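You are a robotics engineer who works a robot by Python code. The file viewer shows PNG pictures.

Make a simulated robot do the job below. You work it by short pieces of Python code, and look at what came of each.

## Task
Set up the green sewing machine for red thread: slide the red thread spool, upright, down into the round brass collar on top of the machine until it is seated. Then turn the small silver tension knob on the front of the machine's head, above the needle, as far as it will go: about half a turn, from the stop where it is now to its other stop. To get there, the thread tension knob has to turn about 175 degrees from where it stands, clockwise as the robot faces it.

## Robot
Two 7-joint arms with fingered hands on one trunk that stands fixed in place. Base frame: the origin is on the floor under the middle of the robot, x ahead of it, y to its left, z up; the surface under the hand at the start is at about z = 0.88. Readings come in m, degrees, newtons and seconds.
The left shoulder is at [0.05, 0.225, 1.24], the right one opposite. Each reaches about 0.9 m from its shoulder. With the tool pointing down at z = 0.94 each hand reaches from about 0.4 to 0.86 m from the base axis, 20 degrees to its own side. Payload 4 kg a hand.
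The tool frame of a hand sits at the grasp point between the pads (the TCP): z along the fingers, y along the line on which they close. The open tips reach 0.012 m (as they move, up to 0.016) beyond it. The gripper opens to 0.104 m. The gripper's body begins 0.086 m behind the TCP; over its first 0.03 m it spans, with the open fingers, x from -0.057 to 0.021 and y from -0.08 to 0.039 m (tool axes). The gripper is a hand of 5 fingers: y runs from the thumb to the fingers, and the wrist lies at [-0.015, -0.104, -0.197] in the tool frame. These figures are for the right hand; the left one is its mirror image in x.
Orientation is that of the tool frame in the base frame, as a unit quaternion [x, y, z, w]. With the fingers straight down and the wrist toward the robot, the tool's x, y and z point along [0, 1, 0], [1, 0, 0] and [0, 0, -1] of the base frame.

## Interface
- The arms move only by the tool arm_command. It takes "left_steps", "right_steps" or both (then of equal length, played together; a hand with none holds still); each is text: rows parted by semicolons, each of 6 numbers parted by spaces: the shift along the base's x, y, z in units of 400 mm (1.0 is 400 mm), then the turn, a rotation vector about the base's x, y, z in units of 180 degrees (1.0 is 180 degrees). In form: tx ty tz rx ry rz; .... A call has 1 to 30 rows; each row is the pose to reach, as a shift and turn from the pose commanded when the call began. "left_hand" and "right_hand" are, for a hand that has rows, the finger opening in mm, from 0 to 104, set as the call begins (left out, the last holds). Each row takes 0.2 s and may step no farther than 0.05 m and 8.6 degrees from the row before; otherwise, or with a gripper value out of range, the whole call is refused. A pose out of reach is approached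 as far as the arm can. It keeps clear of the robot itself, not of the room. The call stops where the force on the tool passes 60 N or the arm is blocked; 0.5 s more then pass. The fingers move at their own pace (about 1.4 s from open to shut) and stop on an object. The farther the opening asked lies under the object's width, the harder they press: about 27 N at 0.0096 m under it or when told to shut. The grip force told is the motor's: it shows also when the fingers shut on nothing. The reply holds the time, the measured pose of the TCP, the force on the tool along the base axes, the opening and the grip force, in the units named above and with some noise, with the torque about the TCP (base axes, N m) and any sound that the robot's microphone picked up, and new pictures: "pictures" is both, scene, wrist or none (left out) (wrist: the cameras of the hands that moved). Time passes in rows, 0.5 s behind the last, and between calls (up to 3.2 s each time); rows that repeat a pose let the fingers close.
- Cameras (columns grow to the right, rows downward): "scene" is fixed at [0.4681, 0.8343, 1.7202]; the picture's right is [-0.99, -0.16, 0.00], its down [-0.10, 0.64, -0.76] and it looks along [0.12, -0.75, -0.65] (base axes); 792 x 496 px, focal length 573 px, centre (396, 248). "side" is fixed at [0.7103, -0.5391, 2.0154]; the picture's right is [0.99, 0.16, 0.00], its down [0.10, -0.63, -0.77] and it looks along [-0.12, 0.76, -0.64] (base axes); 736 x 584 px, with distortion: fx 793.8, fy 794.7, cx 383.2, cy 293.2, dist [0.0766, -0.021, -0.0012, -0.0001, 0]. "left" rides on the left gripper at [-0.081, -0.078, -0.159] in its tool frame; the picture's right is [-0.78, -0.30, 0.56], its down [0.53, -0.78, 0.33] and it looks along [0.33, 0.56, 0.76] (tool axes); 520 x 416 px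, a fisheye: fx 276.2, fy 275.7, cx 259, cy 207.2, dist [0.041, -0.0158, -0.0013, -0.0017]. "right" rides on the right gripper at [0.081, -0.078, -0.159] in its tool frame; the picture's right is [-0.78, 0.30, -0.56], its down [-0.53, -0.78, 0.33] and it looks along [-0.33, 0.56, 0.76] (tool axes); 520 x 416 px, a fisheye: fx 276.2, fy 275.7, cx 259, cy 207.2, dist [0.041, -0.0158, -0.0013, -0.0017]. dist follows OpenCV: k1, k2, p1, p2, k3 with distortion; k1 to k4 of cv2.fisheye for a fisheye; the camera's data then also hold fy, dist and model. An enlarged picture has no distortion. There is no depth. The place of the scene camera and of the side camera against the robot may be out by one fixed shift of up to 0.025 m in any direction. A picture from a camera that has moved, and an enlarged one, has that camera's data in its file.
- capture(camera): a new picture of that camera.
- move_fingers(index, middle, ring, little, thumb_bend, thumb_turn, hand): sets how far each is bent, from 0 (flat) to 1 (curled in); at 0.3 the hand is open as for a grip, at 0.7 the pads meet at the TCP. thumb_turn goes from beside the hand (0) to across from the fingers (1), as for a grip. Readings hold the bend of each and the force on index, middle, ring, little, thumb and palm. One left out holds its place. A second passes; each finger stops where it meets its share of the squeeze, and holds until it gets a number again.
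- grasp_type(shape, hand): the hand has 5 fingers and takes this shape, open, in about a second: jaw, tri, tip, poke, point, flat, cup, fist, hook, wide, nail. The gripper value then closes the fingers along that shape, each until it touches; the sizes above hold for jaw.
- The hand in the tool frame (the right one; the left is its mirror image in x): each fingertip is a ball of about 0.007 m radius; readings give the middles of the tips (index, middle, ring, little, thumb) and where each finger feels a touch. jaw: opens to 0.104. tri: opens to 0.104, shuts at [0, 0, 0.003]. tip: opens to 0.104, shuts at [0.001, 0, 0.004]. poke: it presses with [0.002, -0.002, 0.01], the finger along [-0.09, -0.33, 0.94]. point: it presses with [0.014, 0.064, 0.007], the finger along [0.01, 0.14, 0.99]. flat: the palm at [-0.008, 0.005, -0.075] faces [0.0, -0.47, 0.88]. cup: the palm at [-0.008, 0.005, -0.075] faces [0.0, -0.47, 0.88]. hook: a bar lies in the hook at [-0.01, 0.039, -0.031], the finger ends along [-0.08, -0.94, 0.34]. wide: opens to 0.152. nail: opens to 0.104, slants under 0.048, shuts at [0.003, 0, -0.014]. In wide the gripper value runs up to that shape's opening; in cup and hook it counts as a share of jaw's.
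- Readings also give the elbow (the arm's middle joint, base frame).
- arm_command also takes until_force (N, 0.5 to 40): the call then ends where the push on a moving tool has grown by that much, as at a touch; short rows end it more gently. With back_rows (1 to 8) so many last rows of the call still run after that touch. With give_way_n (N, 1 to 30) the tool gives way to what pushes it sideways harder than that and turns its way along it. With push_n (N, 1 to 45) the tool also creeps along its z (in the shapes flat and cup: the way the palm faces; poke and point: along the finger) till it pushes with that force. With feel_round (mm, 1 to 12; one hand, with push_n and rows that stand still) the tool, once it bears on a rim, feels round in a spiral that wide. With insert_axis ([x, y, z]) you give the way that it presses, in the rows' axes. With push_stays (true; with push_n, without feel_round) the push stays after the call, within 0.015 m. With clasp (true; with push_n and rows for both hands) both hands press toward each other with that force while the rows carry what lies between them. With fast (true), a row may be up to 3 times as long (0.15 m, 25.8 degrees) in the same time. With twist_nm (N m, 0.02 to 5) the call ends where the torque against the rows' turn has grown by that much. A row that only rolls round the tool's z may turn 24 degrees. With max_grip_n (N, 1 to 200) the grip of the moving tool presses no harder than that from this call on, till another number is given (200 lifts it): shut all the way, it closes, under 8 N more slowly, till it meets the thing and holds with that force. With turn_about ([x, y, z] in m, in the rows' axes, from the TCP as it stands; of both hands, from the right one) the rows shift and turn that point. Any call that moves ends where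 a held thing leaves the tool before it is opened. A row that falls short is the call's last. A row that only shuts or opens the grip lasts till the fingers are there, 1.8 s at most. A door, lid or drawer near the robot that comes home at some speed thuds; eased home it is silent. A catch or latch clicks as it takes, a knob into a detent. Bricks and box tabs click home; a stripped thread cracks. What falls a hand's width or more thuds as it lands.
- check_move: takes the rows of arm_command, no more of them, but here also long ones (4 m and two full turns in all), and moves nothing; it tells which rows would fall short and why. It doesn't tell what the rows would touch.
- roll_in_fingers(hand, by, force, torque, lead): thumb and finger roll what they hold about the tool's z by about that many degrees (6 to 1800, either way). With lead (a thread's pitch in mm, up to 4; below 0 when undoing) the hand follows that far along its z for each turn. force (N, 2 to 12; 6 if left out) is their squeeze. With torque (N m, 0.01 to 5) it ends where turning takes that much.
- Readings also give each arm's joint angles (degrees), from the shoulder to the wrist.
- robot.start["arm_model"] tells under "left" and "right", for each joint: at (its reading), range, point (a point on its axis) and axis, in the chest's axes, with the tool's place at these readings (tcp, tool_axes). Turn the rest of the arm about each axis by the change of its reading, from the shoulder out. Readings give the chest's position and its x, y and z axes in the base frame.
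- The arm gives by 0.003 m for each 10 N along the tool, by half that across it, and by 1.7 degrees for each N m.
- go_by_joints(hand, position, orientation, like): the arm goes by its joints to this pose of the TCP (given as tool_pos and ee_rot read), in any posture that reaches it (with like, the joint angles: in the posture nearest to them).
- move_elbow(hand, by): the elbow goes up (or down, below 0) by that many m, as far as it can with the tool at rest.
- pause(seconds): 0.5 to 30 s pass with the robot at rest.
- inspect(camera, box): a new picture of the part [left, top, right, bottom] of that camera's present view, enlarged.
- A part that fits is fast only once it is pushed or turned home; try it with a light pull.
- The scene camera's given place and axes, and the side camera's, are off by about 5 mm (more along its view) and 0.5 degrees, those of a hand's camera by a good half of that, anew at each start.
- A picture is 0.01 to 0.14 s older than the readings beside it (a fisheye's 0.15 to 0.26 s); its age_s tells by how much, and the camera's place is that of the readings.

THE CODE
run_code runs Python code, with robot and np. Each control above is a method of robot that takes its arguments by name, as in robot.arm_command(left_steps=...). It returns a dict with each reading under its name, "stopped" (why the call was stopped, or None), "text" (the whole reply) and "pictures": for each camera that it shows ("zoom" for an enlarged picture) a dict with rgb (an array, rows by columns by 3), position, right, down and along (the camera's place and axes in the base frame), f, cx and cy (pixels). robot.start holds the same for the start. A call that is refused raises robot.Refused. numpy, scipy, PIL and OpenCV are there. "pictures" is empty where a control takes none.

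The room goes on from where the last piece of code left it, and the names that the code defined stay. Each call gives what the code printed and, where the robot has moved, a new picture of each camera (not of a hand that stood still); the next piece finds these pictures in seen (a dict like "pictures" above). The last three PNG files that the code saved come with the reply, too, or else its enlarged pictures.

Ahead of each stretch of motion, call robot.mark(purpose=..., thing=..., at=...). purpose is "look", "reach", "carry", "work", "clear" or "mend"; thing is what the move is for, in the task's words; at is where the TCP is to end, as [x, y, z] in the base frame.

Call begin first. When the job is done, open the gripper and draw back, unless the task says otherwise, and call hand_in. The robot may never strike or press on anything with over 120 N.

Request:
begin()

```text
The code runs in /workdir/runs/start0.
t: 0.0
left_tool_pos: [0.417, 0.4614, 1.4373]
left_ee_rot: [0.523, 0.852, 0.0, -0.001]
left_force: [-0.6, 0.4, -0.1]
left_moment: [0.02, -0.04, 0.01]
left_grip_width: 0.1037
left_gripper_force: 0.1
left_shape: jaw
left_bend: [0.3, 0.3, 0.3, 0.3, 0.3, 0.97]
left_finger forces: [0.1, 0.1, 0.1, 0.0, 0.1, 0.0]
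left_fingertips: [[-0.0058, 0.0586, 0.0031], [0.0106, 0.0589, 0.005], [0.0282, 0.0608, -0.0004], [0.0434, 0.0572, -0.0193], [0.0002, -0.0592, 0.002]]
left_joint angles: [6.9, 128.7, 26.3, 87.6, 108.8, -89.7, 37.0]
left_elbow: [0.0409, 0.4903, 1.4659]
right_tool_pos: [0.4613, 0.0008, 1.3838]
right_ee_rot: [0.522, 0.853, 0.001, -0.001]
right_force: [-0.7, -0.1, 0.3]
right_moment: [0.02, -0.02, 0.0]
right_grip_width: 0.1033
right_gripper_force: 0.1
right_shape: jaw
right_bend: [0.3, 0.3, 0.3, 0.3, 0.3, 0.97]
right_finger forces: [0.0, 0.0, 0.0, 0.1, 0.1, 0.1]
right_fingertips: [[0.0059, 0.0584, 0.0028], [-0.0106, 0.0587, 0.0044], [-0.0282, 0.0591, -0.0001], [-0.0428, 0.0565, -0.019], [0.0004, -0.0594, 0.0024]]
right_joint angles: [121.2, 22.9, -69.5, 92.5, 94.0, -94.7, 48.0]
right_elbow: [0.329, -0.3443, 1.4161]
chest position: [0.0006, 0.001, 1.2398]
chest axes: [[1.0, 0.0, 0.0], [0.0, 1.0, 0.0], [0.0, 0.0, 1.0]]
at 0 s; pictures: scene, right, left, side
```

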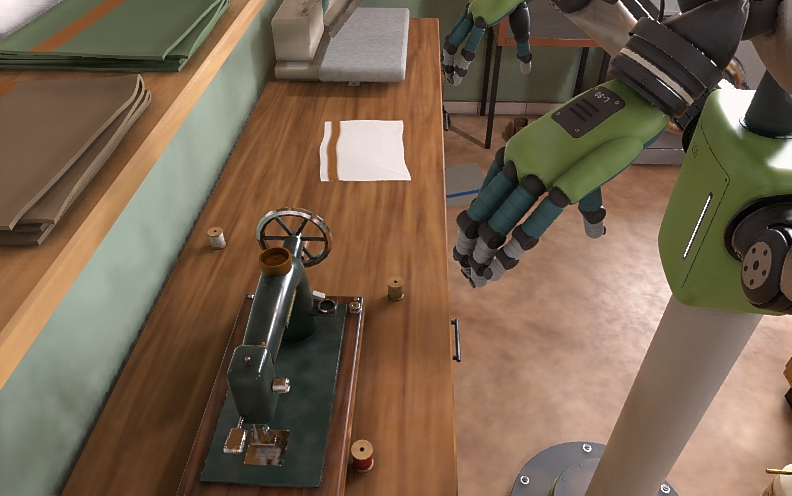

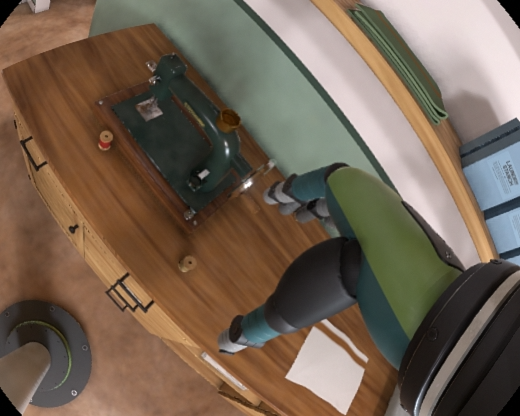

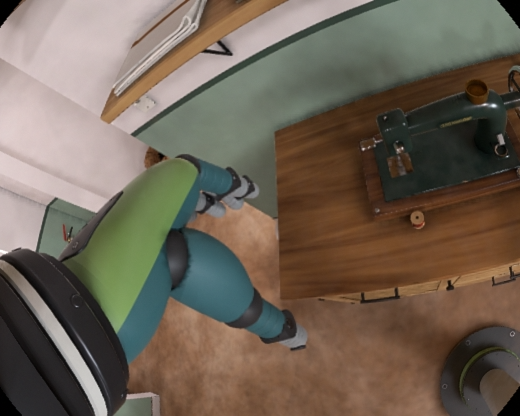

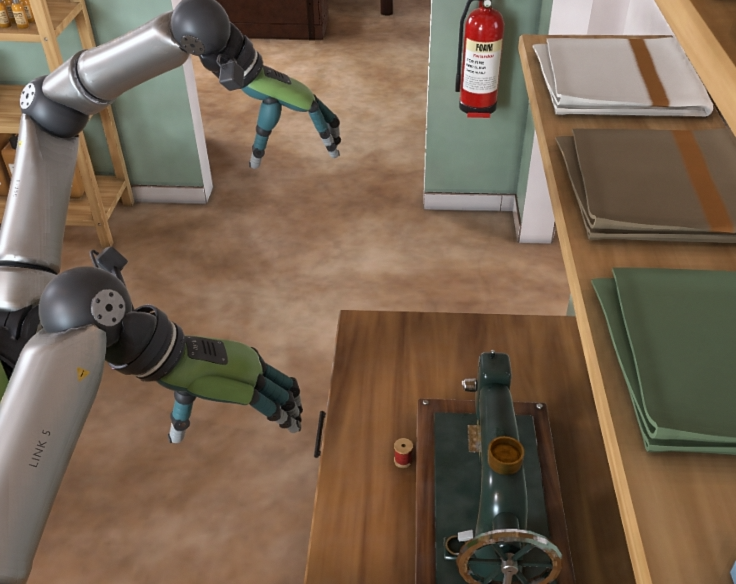

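```python
import numpy as np, cv2, json
from PIL import Image
print(robot.start.keys())
for k,v in robot.start['pictures'].items():
    print(k,{a:(b if a!='rgb' else b.shape) for a,b in v.items()})
print(json.dumps(robot.start['arm_model'],default=str))
z1=robot.inspect(camera='scene',box=[190,190,390,490])
z2=robot.inspect(camera='side',box=[380,330,570,520])
z3=robot.inspect(camera='left',box=[350,60,520,240])
print(z1.keys()); print({a:(b if a!='rgb' else b.shape) for a,b in z1['pictures']['zoom'].items()})
```

```text
dict_keys(['stopped', 'text', 't', 'left_tool_pos', 'left_ee_rot', 'left_force', 'left_moment', 'left_grip_width', 'left_gripper_force', 'left_shape', 'left_bend', 'left_finger forces', 'left_fingertips', 'left_joint angles', 'left_elbow', 'right_tool_pos', 'right_ee_rot', 'right_force', 'right_moment', 'right_grip_width', 'right_gripper_force', 'right_shape', 'right_bend', 'right_finger forces', 'right_fingertips', 'right_joint angles', 'right_elbow', 'chest position', 'chest axes', 'pictures', 'arm_model'])
scene {'position': array([0.4681, 0.8343, 1.7202]), 'right': array([-0.9869, -0.1615,  0.    ]), 'down': array([-0.1047,  0.6398, -0.7614]), 'along': array([ 0.123 , -0.7514, -0.6483]), 'f': 573.1, 'cx': 396.0, 'cy': 248.0, 'age_s': 0.096, 'rgb': (496, 792, 3)}
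right {'position': array([0.3554, 0.0369, 1.5429]), 'right': array([ 0.6163, -0.5582,  0.5555]), 'down': array([-0.4501, -0.8285, -0.3333]), 'along': array([ 0.6462, -0.0446, -0.7618]), 'f': 276.2, 'cx': 259.0, 'cy': 207.2, 'fy': 275.7, 'dist': array([ 0.041 , -0.0158, -0.0013, -0.0017]), 'model': 'fisheye', 'age_s': 0.207, 'rgb': (416, 520, 3)}
left {'position': array([0.3841, 0.3551, 1.5967]), 'right': array([ 0.0887, -0.8264, -0.5561]), 'down': array([-0.9349,  0.1236, -0.3327]), 'along': array([ 0.3437,  0.5494, -0.7616]), 'f': 276.2, 'cx': 259.0, 'cy': 207.2, 'fy': 275.7, 'dist': array([ 0.041 , -0.0158, -0.0013, -0.0017]), 'model': 'fisheye', 'age_s': 0.192, 'rgb': (416, 520, 3)}
side {'position': array([ 0.7103, -0.5391,  2.0154]), 'right': array([0.9867, 0.1623, 0.    ]), 'down': array([ 0.1039, -0.6318, -0.7681]), 'along': array([-0.1247,  0.7579, -0.6403]), 'f': 793.8, 'cx': 383.2, 'cy': 293.2, 'fy': 794.7, 'dist': array([ 0.0766, -0.021 , -0.0012, -0.0001,  0.    ]), 'model': 'radial', 'age_s': 0.084, 'rgb': (584, 736, 3)}
{"left": {"at": [6.86, 128.69, 26.31, 87.57, 108.84, -89.68, 36.96], "range": [[-66.0, 170.0], [-23.0, 147.0], [-147.0, 147.0], [2.0, 144.0], [-164.0, 164.0], [-115.0, 115.0], [-172.0, 172.0]], "point": [[0.05, 0.155, 0.0], [0.05, 0.225, 0.0], [0.0422, 0.307, 0.0652], [0.0408, 0.4927, 0.2262], [0.1278, 0.4828, 0.2886], [0.3174, 0.4281, 0.3955], [0.3469, 0.4431, 0.3516]], "axis": [[0.0, -1.0, 0.0], [0.9928, 0.0, 0.1195], [0.0747, -0.7806, -0.6206], [0.5237, 0.5603, -0.6417], [-0.8447, 0.2437, -0.4766], [-0.0644, -0.9301, -0.3615], [-0.5361, -0.2733, 0.7987]], "slides": [false, false, false, false, false, false, false], "tcp": [0.4172, 0.4621, 0.1983], "tool_axes": [[-0.4547, 0.8907, -0.0004], [0.8907, 0.4547, -0.0001], [0.0001, -0.0004, -1.0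]]}, "right": {"at": [121.19, 22.93, -69.45, 92.53, 93.96, -94.68, 47.98], "range": [[-66.0, 170.0], [-23.0, 147.0], [-147.0, 147.0], [2.0, 144.0], [-164.0, 164.0], [-115.0, 115.0], [-172.0, 172.0]], "point": [[0.05, -0.155, 0.0], [0.05, -0.225, 0.0], [0.1327, -0.2659, 0.0501], [0.3284, -0.3441, 0.1767], [0.3543, -0.2584, 0.2361], [0.3757, -0.0612, 0.341], [0.4052, -0.0461, 0.2971]], "axis": [[0.0, -1.0, 0.0], [0.5179, 0.0, -0.8554], [0.7878, -0.3897, 0.477], [-0.6019, -0.3233, 0.7302], [0.0955, 0.8787, 0.4677], [0.8325, -0.3281, 0.4464], [0.5361, 0.2739, -0.7985]], "slides": [false, false, false, false, false, false, false], "tcp": [0.462, -0.0002, 0.1438], "tool_axes": [[-0.4535, 0.8912, 0.0012], [0.8913, 0.4535, 0.0003], [-0.0003, 0.0012, -1.0]]}}
dict_keys(['stopped', 'text', '1.65 times; it has an f, cx and cy of its own', 'pictures'])
{'position': array([0.4681, 0.8343, 1.7202]), 'right': array([-0.9869, -0.1615,  0.    ]), 'down': array([-0.1047,  0.6398, -0.7614]), 'along': array([ 0.123 , -0.7514, -0.6483]), 'f': 947.5, 'cx': 571.3, 'cy': 95.9, 'age_s': 0.096, 'rgb': (496, 792, 3)}
at 0 s; pictures: 002_zoom.png, 003_zoom.png, 004_zoom.png
```

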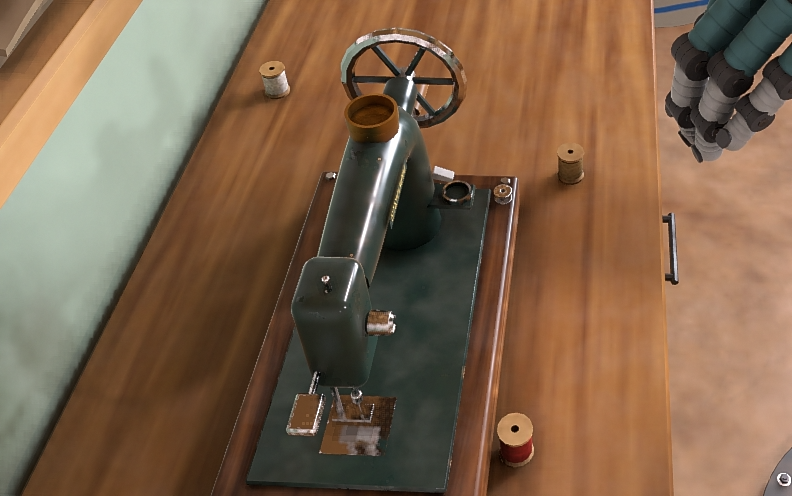

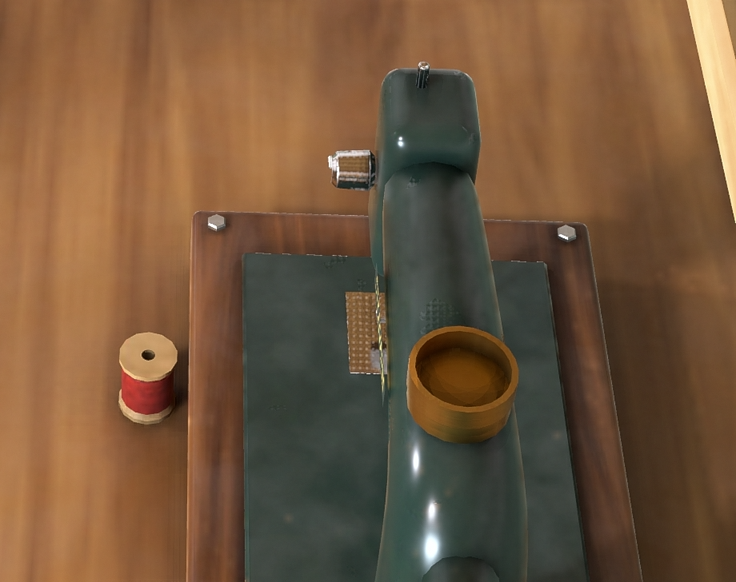

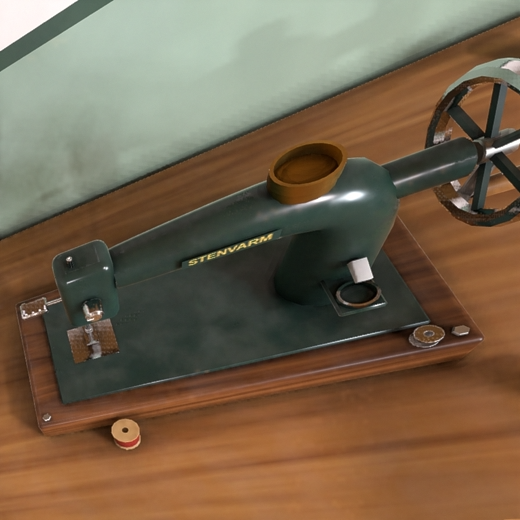

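```python
from scipy.spatial.transform import Rotation as R
def ray(c,u,v):
    f=c['f']; fy=c.get('fy',f); m=c.get('model')
    K=np.array([[f,0,c['cx']],[0,fy,c['cy']],[0,0,1.]])
    p=np.array([[[u,v]]],float)
    if m=='fisheye': x,y=cv2.fisheye.undistortPoints(p,K,np.array(c['dist'],float))[0,0]
    elif m=='radial': x,y=cv2.undistortPoints(p,K,np.array(c['dist'],float))[0,0]
    else: x,y=(u-c['cx'])/f,(v-c['cy'])/fy
    d=np.array(c['right'])*x+np.array(c['down'])*y+np.array(c['along'])
    return np.array(c['position'],float),d/np.linalg.norm(d)
def proj(c,P):
    d=np.array(P,float)-c['position']; q=np.array([d@c['right'],d@c['down'],d@c['along']])
    f=c['f']; fy=c.get('fy',f); m=c.get('model')
    K=np.array([[f,0,c['cx']],[0,fy,c['cy']],[0,0,1.]])
    if m=='fisheye': return cv2.fisheye.projectPoints(q.reshape(1,1,3),np.zeros(3),np.zeros(3),K,np.array(c['dist'],float))[0].ravel()
    if m=='radial': return cv2.projectPoints(q.reshape(1,1,3),np.zeros(3),np.zeros(3),K,np.array(c['dist'],float))[0].ravel()
    return np.array([f*q[0]/q[2]+c['cx'],fy*q[1]/q[2]+c['cy']])
def tri(rays):
    A=np.zeros((3,3));b=np.zeros(3)
    for o,d in rays:
        M=np.eye(3)-np.outer(d,d);A+=M;b+=M@o
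    P=np.linalg.solve(A,b)
    return P,[np.round((np.eye(3)-np.outer(d,d))@(P-o),4) for o,d in rays]
def onz(r,z):
    o,d=r; return o+d*(z-o[2])/d[2]
def zoom(cam,box):
    return robot.inspect(camera=cam,box=[int(b) for b in box])['pictures']['zoom']
def zc(cam,u,v,h): return zoom(cam,[u-h,v-h,u+h,v+h])
def sheet(ims,name,cols=2):
    h=max(i.shape[0] for i in ims);w=max(i.shape[1] for i in ims)
    rows=(len(ims)+cols-1)//cols
    S=np.zeros((rows*h,cols*w,3),np.uint8)
    for k,i in enumerate(ims): S[(k//cols)*h:(k//cols)*h+i.shape[0],(k%cols)*w:(k%cols)*w+i.shape[1]]=i
    Image.fromarray(S).save(name)
Z={}
Z['sp_scene']=zc('scene',362,455,35);Z['sp_side']=zc('side',403,452,40);Z['sp_left']=zc('left',417,219,30);Z['sp_right']=zc('right',105,140,30)
for k,v in Z.items(): print(k,v['rgb'].shape,v['f'],v['cx'],v['cy'])
for k in ['sp_scene','sp_side']: Image.fromarray(Z[k]['rgb']).save(k+'.png')
sheet([Z['sp_left']['rgb'],Z['sp_right']['rgb']],'sp_hands.png')
```

```text
sp_scene (496, 792, 3) 4060.6 636.9 -1218.7
sp_side (582, 736, 3) 5827.8 222.8 -869.8
sp_left (520, 520, 3) 1707.3 -846.1 173.4
sp_right (520, 520, 3) 1586.9 1282.5 713.8
at 0 s; pictures: sp_scene.png, sp_side.png, sp_hands.png
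```

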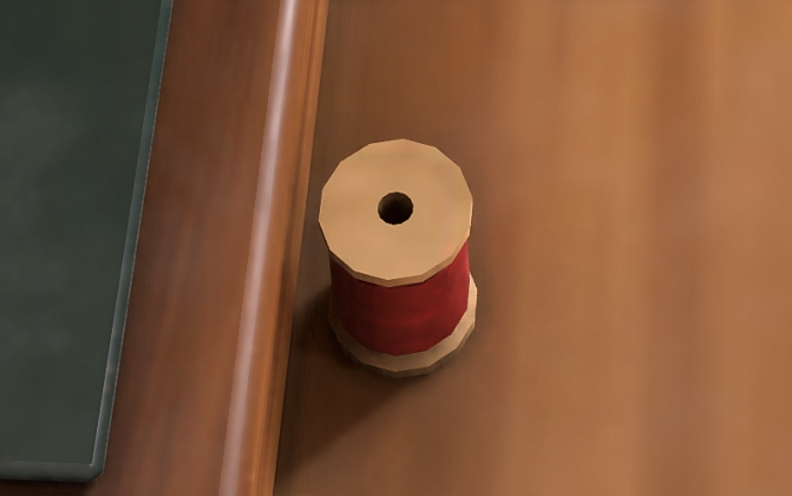

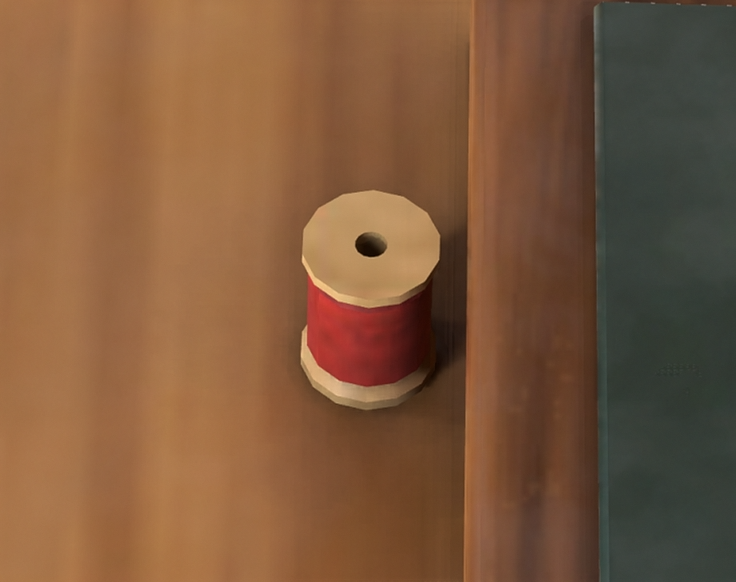

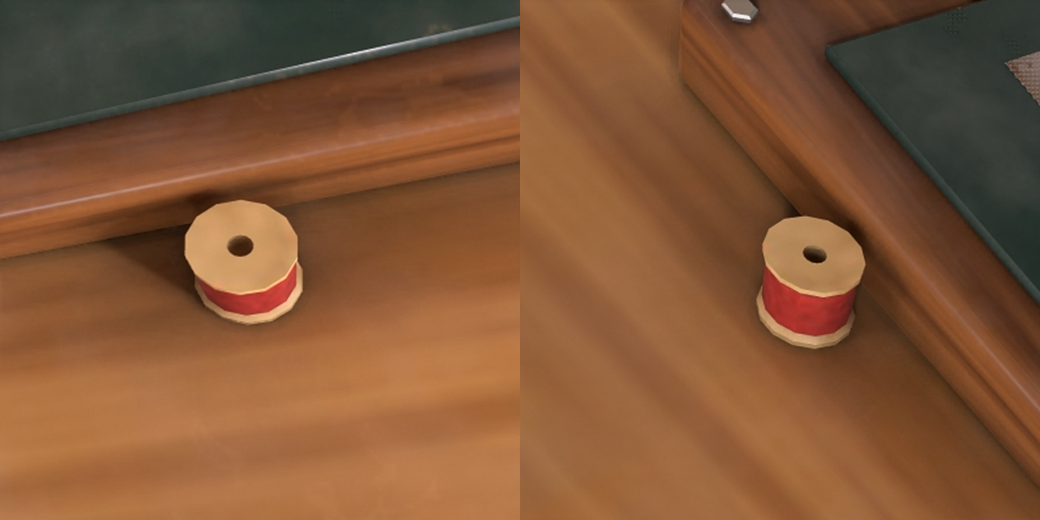

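```python
Z['co_scene']=zc('scene',276,262,35);Z['co_side']=zc('side',506,455,40);Z['co_left']=zc('left',477,92,30);Z['co_right']=zc('right',229,121,30)
for k in ['co_scene','co_side']: Image.fromarray(Z[k]['rgb']).save(k+'.png')
sheet([Z['co_left']['rgb'],Z['co_right']['rgb']],'co_hands.png')
```

```text
at 0 s; pictures: co_scene.png, co_side.png, co_hands.png
```

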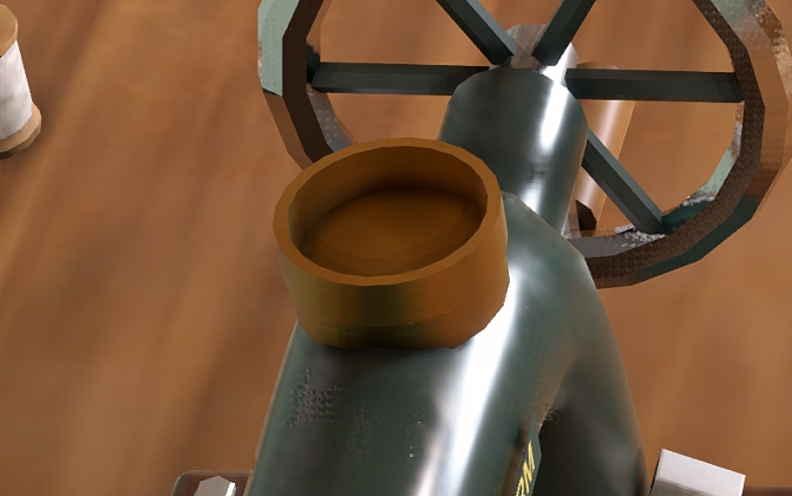

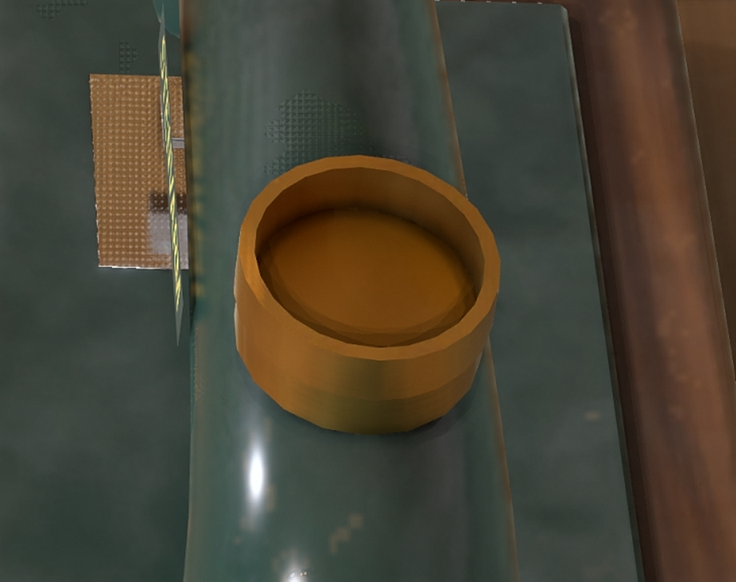

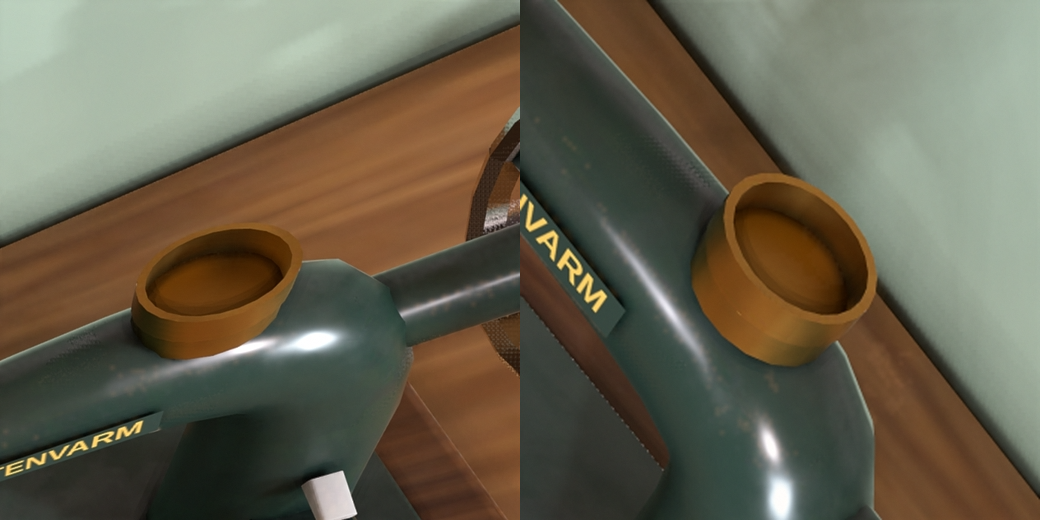

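```python
Z['kn_scene']=zc('scene',275,385,35);Z['kn_side']=zc('side',475,380,40);Z['kn_left']=zc('left',397,143,30);Z['kn_right']=zc('right',160,78,30)
for k in ['kn_scene','kn_side']: Image.fromarray(Z[k]['rgb']).save(k+'.png')
sheet([Z['kn_left']['rgb'],Z['kn_right']['rgb']],'kn_hands.png')
```

```text
at 0 s; pictures: kn_scene.png, kn_side.png, kn_hands.png
```

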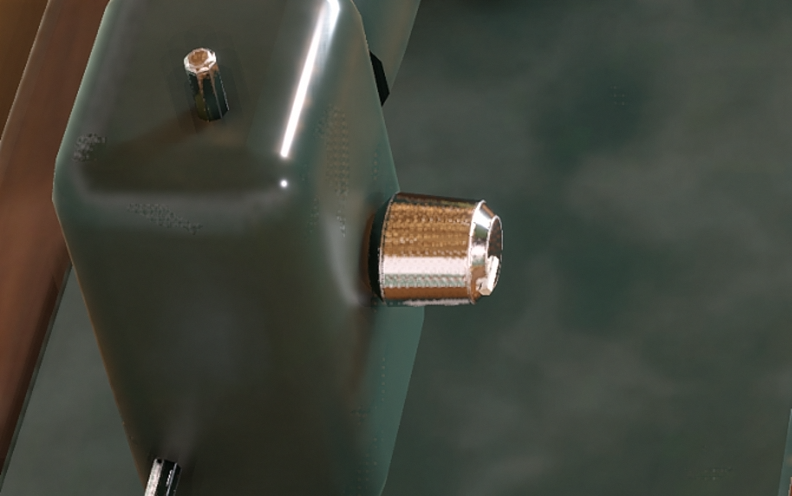

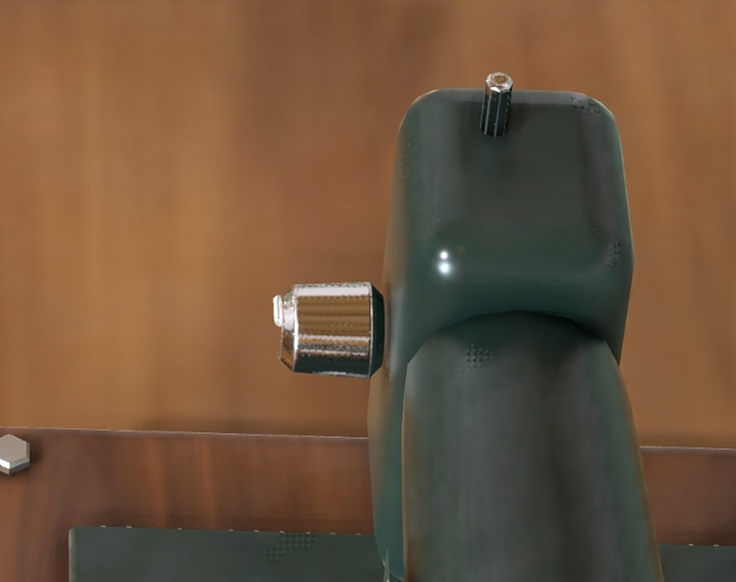

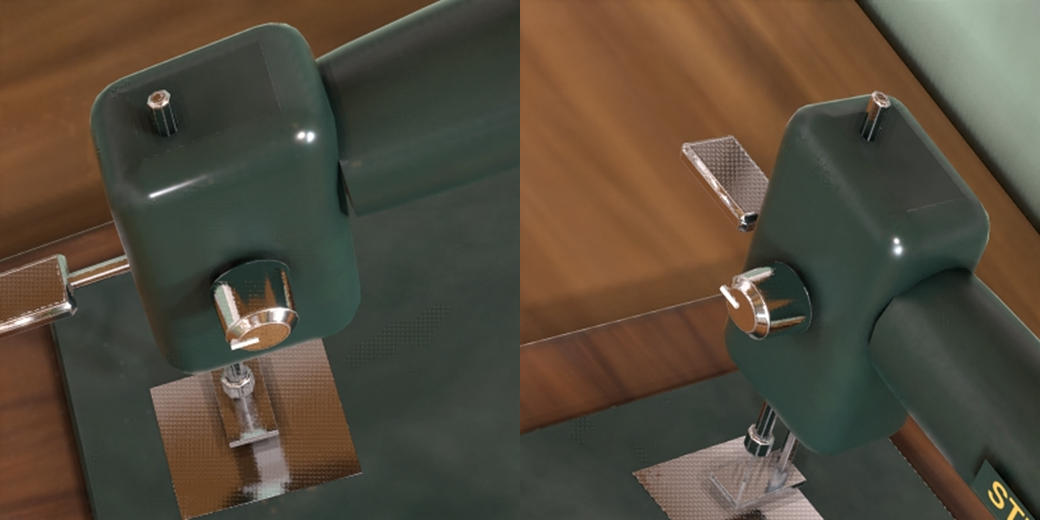

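```python
obs={
'spool':[('sp_scene',395.5,208),('sp_side',371,244),('sp_left',240,245.5),('sp_right',814.5-520,254.5)],
'collar':[('co_scene',388,211),('co_side',369,257),('co_left',219,270),('co_right',800-520,248)],
'pin':[('kn_scene',200,58),('kn_side',499,80),('kn_left',159,98),('kn_right',880-520,99)],
'knob':[('kn_scene',493,255),('kn_side',281,331),('kn_left',264,336),('kn_right',742-520,311)],
}
for n,o in obs.items():
    rs=[ray(Z[k],u,v) for k,u,v in o]
    print(n,'all',*tri(rs)); print('  fixed',*tri(rs[:2])); print('  hands',*tri(rs[2:]))
Z['m_scene']=zoom('scene',[170,280,390,496]);Z['m_side']=zoom('side',[400,380,570,584]);Z['m_left']=zoom('left',[350,90,520,240]);Z['m_right']=zoom('right',[85,45,280,240])
for k in ['m_scene','m_side']: Image.fromarray(Z[k]['rgb']).save(k+'.png')
sheet([Z['m_left']['rgb'],Z['m_right']['rgb']],'m_hands.png')
```

```text
spool all [0.60026535 0.37310543 0.90513229] [array([ 0.0031, -0.0006,  0.0008]), array([0.0028, 0.0047, 0.0036]), array([-0.0042,  0.0003, -0.0013]), array([-0.0017, -0.0045, -0.003 ])]
  fixed [0.59759767 0.37061411 0.89894679] [array([-0.0004, -0.0001, -0.    ]), array([0.0004, 0.0001, 0.    ])]
  hands [0.59968177 0.37263594 0.91744982] [array([-0.0012,  0.0002, -0.0004]), array([ 0.0012, -0.0002,  0.0004])]
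collar all [0.76698003 0.19916188 1.13659437] [array([ 0.0042, -0.0034,  0.0057]), array([0.0033, 0.0041, 0.0036]), array([-0.0044,  0.0027, -0.0047]), array([-0.0031, -0.0035, -0.0046])]
  fixed [0.76410843 0.19936835 1.12789301] [array([-0.0001, -0.    , -0.    ]), array([0.0001, 0.    , 0.    ])]
  hands [0.76353869 0.19951663 1.148976  ] [array([-0.0008,  0.0002, -0.0007]), array([ 0.0008, -0.0002,  0.0007])]
pin all [0.73747268 0.39888806 1.13682062] [array([ 0.0043, -0.0022,  0.0036]), array([0.003 , 0.0051, 0.0055]), array([-0.0052,  0.0004, -0.004 ]), array([-0.0021, -0.0033, -0.005 ])]
  fixed [0.73498692 0.3973293  1.1281325 ] [array([-0.0004, -0.0001, -0.0001]), array([0.0004, 0.0001, 0.0001])]
  hands [0.73638965 0.39805352 1.14692001] [array([-0.0009,  0.0002, -0.0007]), array([ 0.0009, -0.0002,  0.0007])]
knob all [0.69581441 0.38410257 1.06535912] [array([ 0.0043, -0.0018,  0.0027]), array([0.0034, 0.0053, 0.005 ]), array([-0.0051,  0.0004, -0.003 ]), array([-0.0025, -0.0038, -0.0047])]
  fixed [0.69289896 0.38207943 1.05711114] [array([-0.0005, -0.0001, -0.0001]), array([0.0005, 0.0001, 0.0001])]
  hands [0.69495326 0.38344724 1.0764042 ] [array([-0.0009,  0.0002, -0.0005]), array([ 0.0009, -0.0002,  0.0005])]
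at 0 s; pictures: m_scene.png, m_side.png, m_hands.png
```

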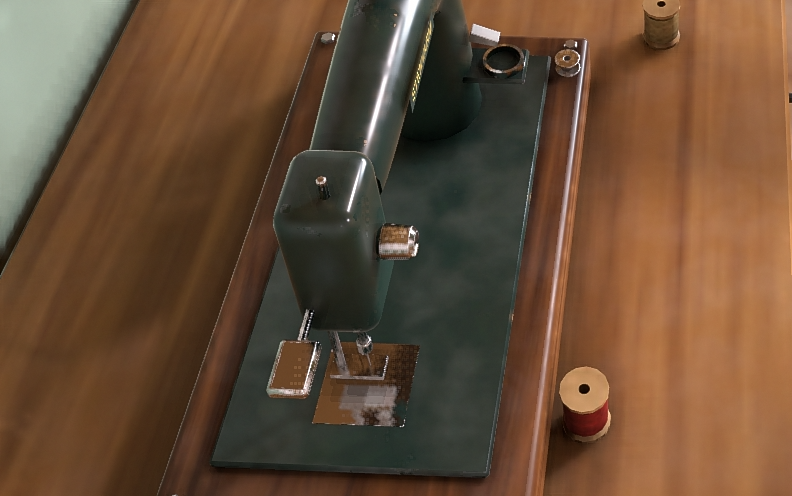

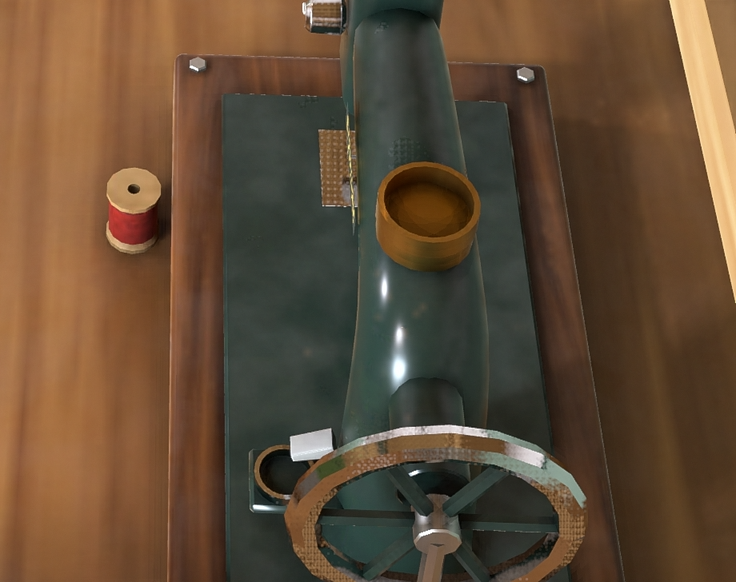

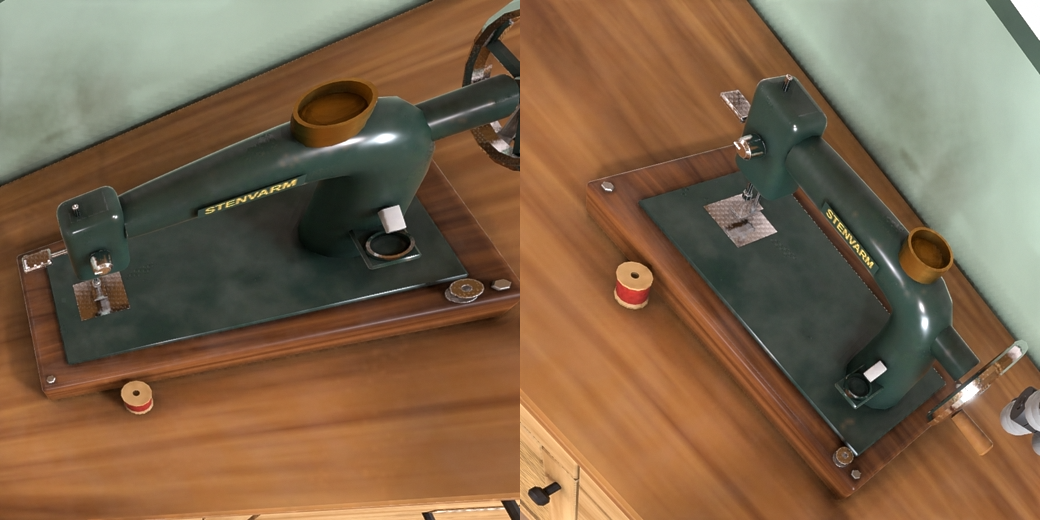

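```python
from scipy.optimize import least_squares
S0=robot.start['pictures']
for k,v in S0.items(): Z['f_'+k]=v
obs['boltFL']=[('m_side',197,63),('m_left',51,379),('m_right',607-520,186),('sp_right',739-520,8)]
obs['boltBL']=[('m_side',525,73)]
obs['boltFR']=[('m_scene',570,43),('m_left',502,284),('m_right',856-520,474)]
obs['bobbin']=[('m_scene',567,57),('m_left',465,288),('m_right',843-520,455)]
obs['plFL']=[('m_scene',489,473),('m_side',223,95),('m_left',69,361),('sp_right',828-520,47),('sp_side',597,4)]
obs['plBL']=[('m_scene',213,463),('m_side',508,102)]
obs['plFR']=[('m_scene',549,56),('m_left',468,274)]
del obs['boltBL']
cams=['scene','side','left','right']
names=list(obs)
def corr(c,dp,dr):
    c=dict(c); M=R.from_rotvec(dr).as_matrix()
    c['position']=np.array(c['position'])+dp
    for a in ['right','down','along']: c[a]=M@np.array(c[a])
    return c
def unpack(x):
    sh=x[:3]; E={}
    for i,cn in enumerate(cams):
        E[cn]=(x[3+6*i:6+6*i]+(sh if i<2 else 0),x[6+6*i:9+6*i])
    P={n:x[27+3*j:30+3*j] for j,n in enumerate(names)}
    return E,P
def res(x):
    E,P=unpack(x); r=list(x[:3]/0.015)
    for i in range(4):
        s=1 if i<2 else .55
        r+=list(x[3+6*i:6+6*i]/(0.003*s))+list(x[6+6*i:9+6*i]/(np.radians(.3)*s))
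    for n in names:
        for k,u,v in obs[n]:
            c=corr(Z[k],*E[k.split('_')[1]])
            r+=list((proj(c,P[n])-[u,v])/(4 if n=='knob' else 1.5))
    return np.array(r)
x0=np.concatenate([np.zeros(27)]+[tri([ray(Z[k],u,v) for k,u,v in obs[n]])[0] for n in names])
sol=least_squares(res,x0,x_scale=0.001); E,P=unpack(sol.x)
print('cost',sol.cost,len(sol.fun)); cov=np.linalg.inv(sol.jac.T@sol.jac)
for k,v in E.items(): print(k,np.round(v[0],4),np.round(np.degrees(v[1]),2))
for j,n in enumerate(names): print(n,np.round(P[n],4),np.round(np.sqrt(np.diag(cov))[27+3*j:30+3*j],4))
def C(k): return corr(Z[k],*E[k.split('_')[1]])
for a,b in [('plFR','plFL'),('boltFR','boltFL'),('plFL','plBL'),('collar','pin')]:
    d=P[b]-P[a]; print(a,b,np.round(d,4),np.degrees(np.arctan2(d[1],d[0])))
# shelf edge: planes through both fixed cameras
def plane(c,p1,p2):
    o,d1=ray(c,*p1);o,d2=ray(c,*p2);n=np.cross(d1,d2);return n/np.linalg.norm(n),o
n1,o1=plane(C('f_side'),(531,40),(656,584))
for uv in [(0,338),(247,0)]:
    o,d=ray(C('f_scene'),*uv); t=n1@(o1-o)/(n1@d); print('shelf top edge',o+t*d)
```

```text
cost 10.677107534837637 97
scene [-0.0022  0.0043  0.0187] [-0.08 -0.33 -0.17]
side [-0.0022  0.0039  0.015 ] [ 0.02  0.02 -0.26]
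left [-0.0003  0.0002 -0.0005] [-0.05  0.1   0.11]
right [ 0.0003 -0.0002  0.0003] [-0.03 -0.02 -0.  ]
spool [0.5992 0.3725 0.9175] [0.002  0.0019 0.0033]
collar [0.7646 0.1997 1.1473] [0.0022 0.0016 0.0022]
pin [0.7363 0.3981 1.1463] [0.0021 0.0017 0.0023]
knob [0.6944 0.3833 1.0756] [0.0021 0.0018 0.0026]
boltFL [0.6261 0.4715 0.9287] [0.0022 0.0025 0.0039]
boltFR [0.6749 0.0631 0.9301] [0.0026 0.0023 0.0043]
bobbin [0.6712 0.0895 0.9399] [0.0025 0.0022 0.0041]
plFL [0.6458 0.4466 0.9307] [0.0021 0.002  0.0033]
plBL [0.8237 0.468  0.9303] [0.0027 0.0022 0.0035]
plFR [0.6896 0.0809 0.9307] [0.0028 0.0029 0.0052]
plFR plFL [-0.0438  0.3656 -0.    ] 96.8346657602312
boltFR boltFL [-0.0488  0.4083 -0.0014] 96.81075802997579
plFL plBL [ 0.1778  0.0214 -0.0004] 6.866483401270504
collar pin [-0.0282  0.1985 -0.001 ] 98.09365896507131
shelf top edge [0.78848329 0.61729099 1.42797092]
shelf top edge [ 0.85550496 -0.06992572  1.44925313]
at 0 s; pictures: none, as the robot has not moved
```

```python
hd=np.radians(6.85); Xm=np.array([np.cos(hd),np.sin(hd),0]); Ym=np.array([-np.sin(hd),np.cos(hd),0]); Zm=np.array([0,0,1.])
def ori(tilt,yaw=0):
    t=np.radians(tilt); z=np.sin(t)*Xm-np.cos(t)*Zm; y=Ym; x=np.cross(y,z)
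    return R.from_euler('z',yaw,degrees=True)*R.from_matrix(np.c_[x,y,z])
last=robot.start
def pose(r=None):
    r=r or last
    return np.array(r['left_tool_pos'],float),R.from_quat(r['left_ee_rot'])
def fmt(ps,p0,R0):
    return '; '.join(' '.join('%.5f'%a for a in np.r_[(p-p0)/0.4,(Q*R0.inv()).as_rotvec()/np.pi]) for p,Q in ps)
from scipy.spatial.transform import Slerp
def bez(pts,s):
    pts=[np.array(p,float) for p in pts]
    while len(pts)>1: pts=[a*(1-s)+b*s for a,b in zip(pts[:-1],pts[1:])]
    return pts[0]
def path(pts,R0,R1,n,r0=0.,r1=1.,ease=0.6):
    sl=Slerp([0,1],R.concatenate([R0,R1])); out=[]
    ss=np.linspace(0,1,400); cur=np.array([bez(pts,s) for s in ss]); L=np.r_[0,np.cumsum(np.linalg.norm(np.diff(cur,axis=0),axis=1))]
    for i in range(1,n+1):
        u=i/n; u=(1-ease)*u+ease*(3*u*u-2*u**3)
        s=np.interp(u*L[-1],L,ss) if L[-1]>1e-6 else u
        out.append((bez(pts,s),sl(float(np.clip((u-r0)/(r1-r0),0,1)))))
    return out
def steps(ps,p0,R0):
    a=[(p0,R0)]+ps
    return max(np.linalg.norm(b[0]-c[0]) for b,c in zip(a[:-1],a[1:])),max(np.degrees((b[1]*c[1].inv()).magnitude()) for b,c in zip(a[:-1],a[1:]))
# sizes
c=C('sp_side'); zt=P['spool'][2]
a=onz(ray(c,302,250),zt);b=onz(ray(c,440,246),zt);print('spool dia',np.linalg.norm(a-b))
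for k,uvt,uvb in [('sp_side',(368,299),(366,409)),('sp_scene',(392,280),(400,378))]:
    c=C(k);a=onz(ray(c,*uvt),zt); zs=np.linspace(.86,.9,401); e=[np.linalg.norm(proj(c,[a[0],a[1],z])-uvb) for z in zs]; print('spool bottom',zs[np.argmin(e)],min(e))
c=C('co_side'); zt=P['collar'][2]
print('collar outer',np.linalg.norm(onz(ray(c,239,250),zt)-onz(ray(c,500,268),zt)),'inner',np.linalg.norm(onz(ray(c,256,250),zt)-onz(ray(c,484,266),zt)))
a=onz(ray(c,360,167),zt); zs=np.linspace(1.12,1.15,301); e=[np.linalg.norm(proj(c,[a[0],a[1],z])-(359,208)) for z in zs]; print('collar floor',zs[np.argmin(e)],min(e))
c=C('sp_side'); a=onz(ray(c,466,250),0.92); print('base edge from spool axis',(a-P['spool'])@Xm)
p0,R0=pose()
G=P['spool']+[0,0,-0.009]
seq=[(G+[0,0,.08],ori(15)),(G,ori(15)),(G+[0,0,.2],ori(15,-20)),(P['collar']+[0,0,.06],ori(15,-45)),(P['collar']+[0,0,.02],ori(15,-45)),(P['collar']+[-.02,0,.08],ori(15,-45)),(P['knob']-Xm*.06,ori(90)),(P['knob']+Xm*.008,ori(90))]
print(robot.check_move(left_steps=fmt(seq,p0,R0))['text'])
```

```text
spool dia 0.033514057715757634
spool bottom 0.8754 0.9213165240857838
spool bottom 0.8755 0.16587614550503607
collar outer 0.04973821068604927 inner 0.043454464916757314
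collar floor 1.1353 5.301596495558788
base edge from spool axis 0.02291100906177046
left hand would fall short: row 2, 4, 5, 6, 7, 8 (row 2: joint 1, 2 at its end (1 is at the shoulder); short by 0.041 m and 0.0 degrees; another posture of the arm reaches the last pose)
left fingertips at the last pose, as now bent (base frame): [[0.699, 0.443, 1.082], [0.699, 0.444, 1.065], [0.695, 0.445, 1.048], [0.677, 0.439, 1.033], [0.712, 0.327, 1.077]]
at 0 s; pictures: scene, side
```

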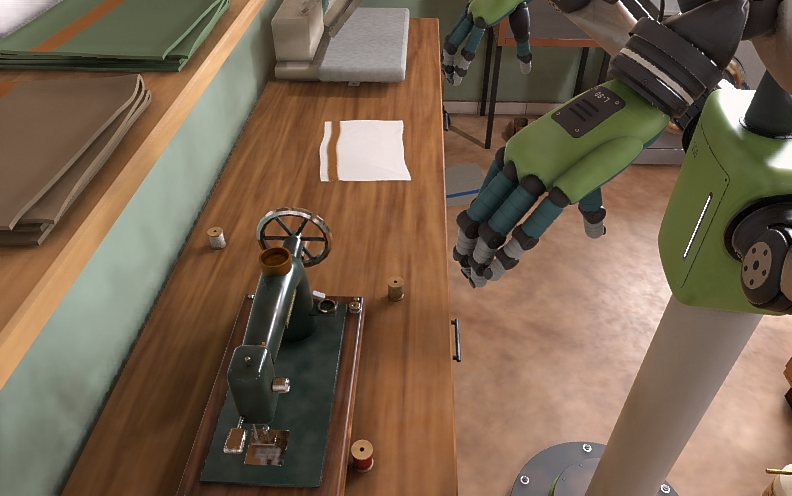

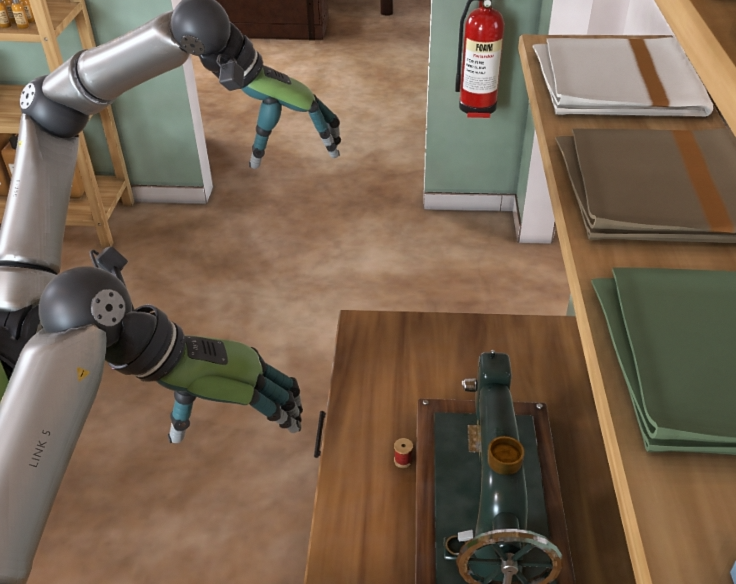

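```python
AM=robot.start['arm_model']['left']; q0=np.array(AM['at']); rng=np.array(AM['range']); chest=np.array([0,0,1.24])
pts=np.array(AM['point']);axs=np.array(AM['axis']);axs/=np.linalg.norm(axs,axis=1)[:,None]
T0=np.array(AM['tool_axes']).T
def fk(q,full=False):
    M=np.eye(3);t=np.zeros(3);J=[]
    for i in range(7):
        J.append(M@pts[i]+t+chest)
        Ri=R.from_rotvec(axs[i]*np.radians(q[i]-q0[i])).as_matrix()
        t=M@(pts[i]-Ri@pts[i])+t; M=M@Ri
    p=M@np.array(AM['tcp'])+t+chest; Q=R.from_matrix(M@T0)
    return (p,Q,np.array(J)) if full else (p,Q)
def ik(p,Q,qi,w=1e-4,qref=None):
    qref=qi if qref is None else qref
    def f(q):
        a,B=fk(q); return np.r_[(a-p)*10,(B*Q.inv()).as_rotvec()*2,w*(q-qref)]
    s=least_squares(f,np.clip(qi,rng[:,0]+1.01,rng[:,1]-1.01),bounds=(rng[:,0]+1,rng[:,1]-1))
    return s.x,np.linalg.norm(s.fun[:6])
print(fk(q0)[0],fk(q0)[1].as_quat())
rs=np.random.RandomState(0)
def sols(p,Q,n=40):
    out=[]
    for _ in range(n):
        q,e=ik(p,Q,rs.uniform(rng[:,0],rng[:,1]),w=1e-5)
        if e<0.005: out.append(q)
    out.sort(key=lambda q:fk(q,True)[2][3][2])
    for q in out: print(np.round(q),'elbow',np.round(fk(q,True)[2][3],2),'wrist',np.round(fk(q,True)[2][5],2))
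print('pick');sols(G,ori(15))
```

```text
[0.4172 0.4621 1.4383] [ 5.22169698e-01  8.52841582e-01 -1.45764327e-04  1.45764327e-04]
pick
[  31.    2.    4.   88.  -39. -102.   83.] elbow [0.25 0.24 0.95] wrist [0.55 0.26 1.1 ]
[  32.   11.   -6.   88.  -28. -108.   91.] elbow [0.25 0.29 0.96] wrist [0.55 0.26 1.1 ]
[  32.   14.  -10.   88.  -23. -109.   94.] elbow [0.25 0.31 0.96] wrist [0.55 0.26 1.1 ]
[  34.  -10.   18.   88.  126.   93. -106.] elbow [0.26 0.17 0.96] wrist [0.55 0.26 1.1 ]
[ 35. -13.  21.  88. -57. -90.  72.] elbow [0.26 0.15 0.97] wrist [0.55 0.26 1.1 ]
[ 33.  18. -15.  88. 163. 111. -81.] elbow [0.25 0.33 0.97] wrist [0.55 0.26 1.1 ]
[ 33.  18. -15.  88. 163. 111. -81.] elbow [0.25 0.33 0.97] wrist [0.55 0.26 1.1 ]
[ 37. -18.  27.  88. -62. -86.  69.] elbow [0.27 0.13 0.98] wrist [0.55 0.26 1.1 ]
[  39.  -20.   31.   88.  115.   83. -112.] elbow [0.27 0.11 0.99] wrist [0.55 0.26 1.1 ]
[  39.  -22.   33.   88.  114.   81. -113.] elbow [0.27 0.11 1.  ] wrist [0.55 0.26 1.1 ]
[ 40. -22.  34.  88. -67. -81.  67.] elbow [0.27 0.1  1.  ] wrist [0.55 0.26 1.1 ]
[ 40. -22.  34.  88. -67. -81.  67.] elbow [0.27 0.1  1.  ] wrist [0.55 0.26 1.1 ]
[ 40. -22.  34.  88. -67. -81.  67.] elbow [0.27 0.1  1.  ] wrist [0.55 0.26 1.1 ]
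[  40.  -22.   34.   88.  113.   81. -113.] elbow [0.27 0.1  1.  ] wrist [0.55 0.26 1.1 ]
[  40.   32.  -34.   88.    5. -112.  116.] elbow [0.26 0.4  1.02] wrist [0.55 0.26 1.1 ]
[  44.   36.  -43.   88.   13. -112.  122.] elbow [0.26 0.42 1.04] wrist [0.55 0.26 1.1 ]
[  46.   38.  -47.   88. -163.  111.  -55.] elbow [0.27 0.43 1.05] wrist [0.55 0.26 1.1 ]
[  46.   38.  -47.   88. -163.  111.  -55.] elbow [0.27 0.43 1.05] wrist [0.55 0.26 1.1 ]
[  64.   45.  -75.   88.   37. -104.  140.] elbow [0.28 0.46 1.13] wrist [0.55 0.26 1.1 ]
[ 78.  46. -96.  88.  48. -97. 147.] elbow [0.3  0.46 1.18] wrist [0.55 0.26 1.1 ]
[  81.   46. -101.   88. -129.   95.  -31.] elbow [0.3  0.46 1.2 ] wrist [0.55 0.26 1.1 ]
[  91.   43. -117.   88. -121.   88.  -26.] elbow [0.32 0.45 1.24] wrist [0.55 0.26 1.1 ]
[ 108.   32. -146.   88. -104.   71.  -19.] elbow [0.34 0.4  1.32] wrist [0.55 0.26 1.1 ]
at 0 s; pictures: none, as the robot has not moved
```

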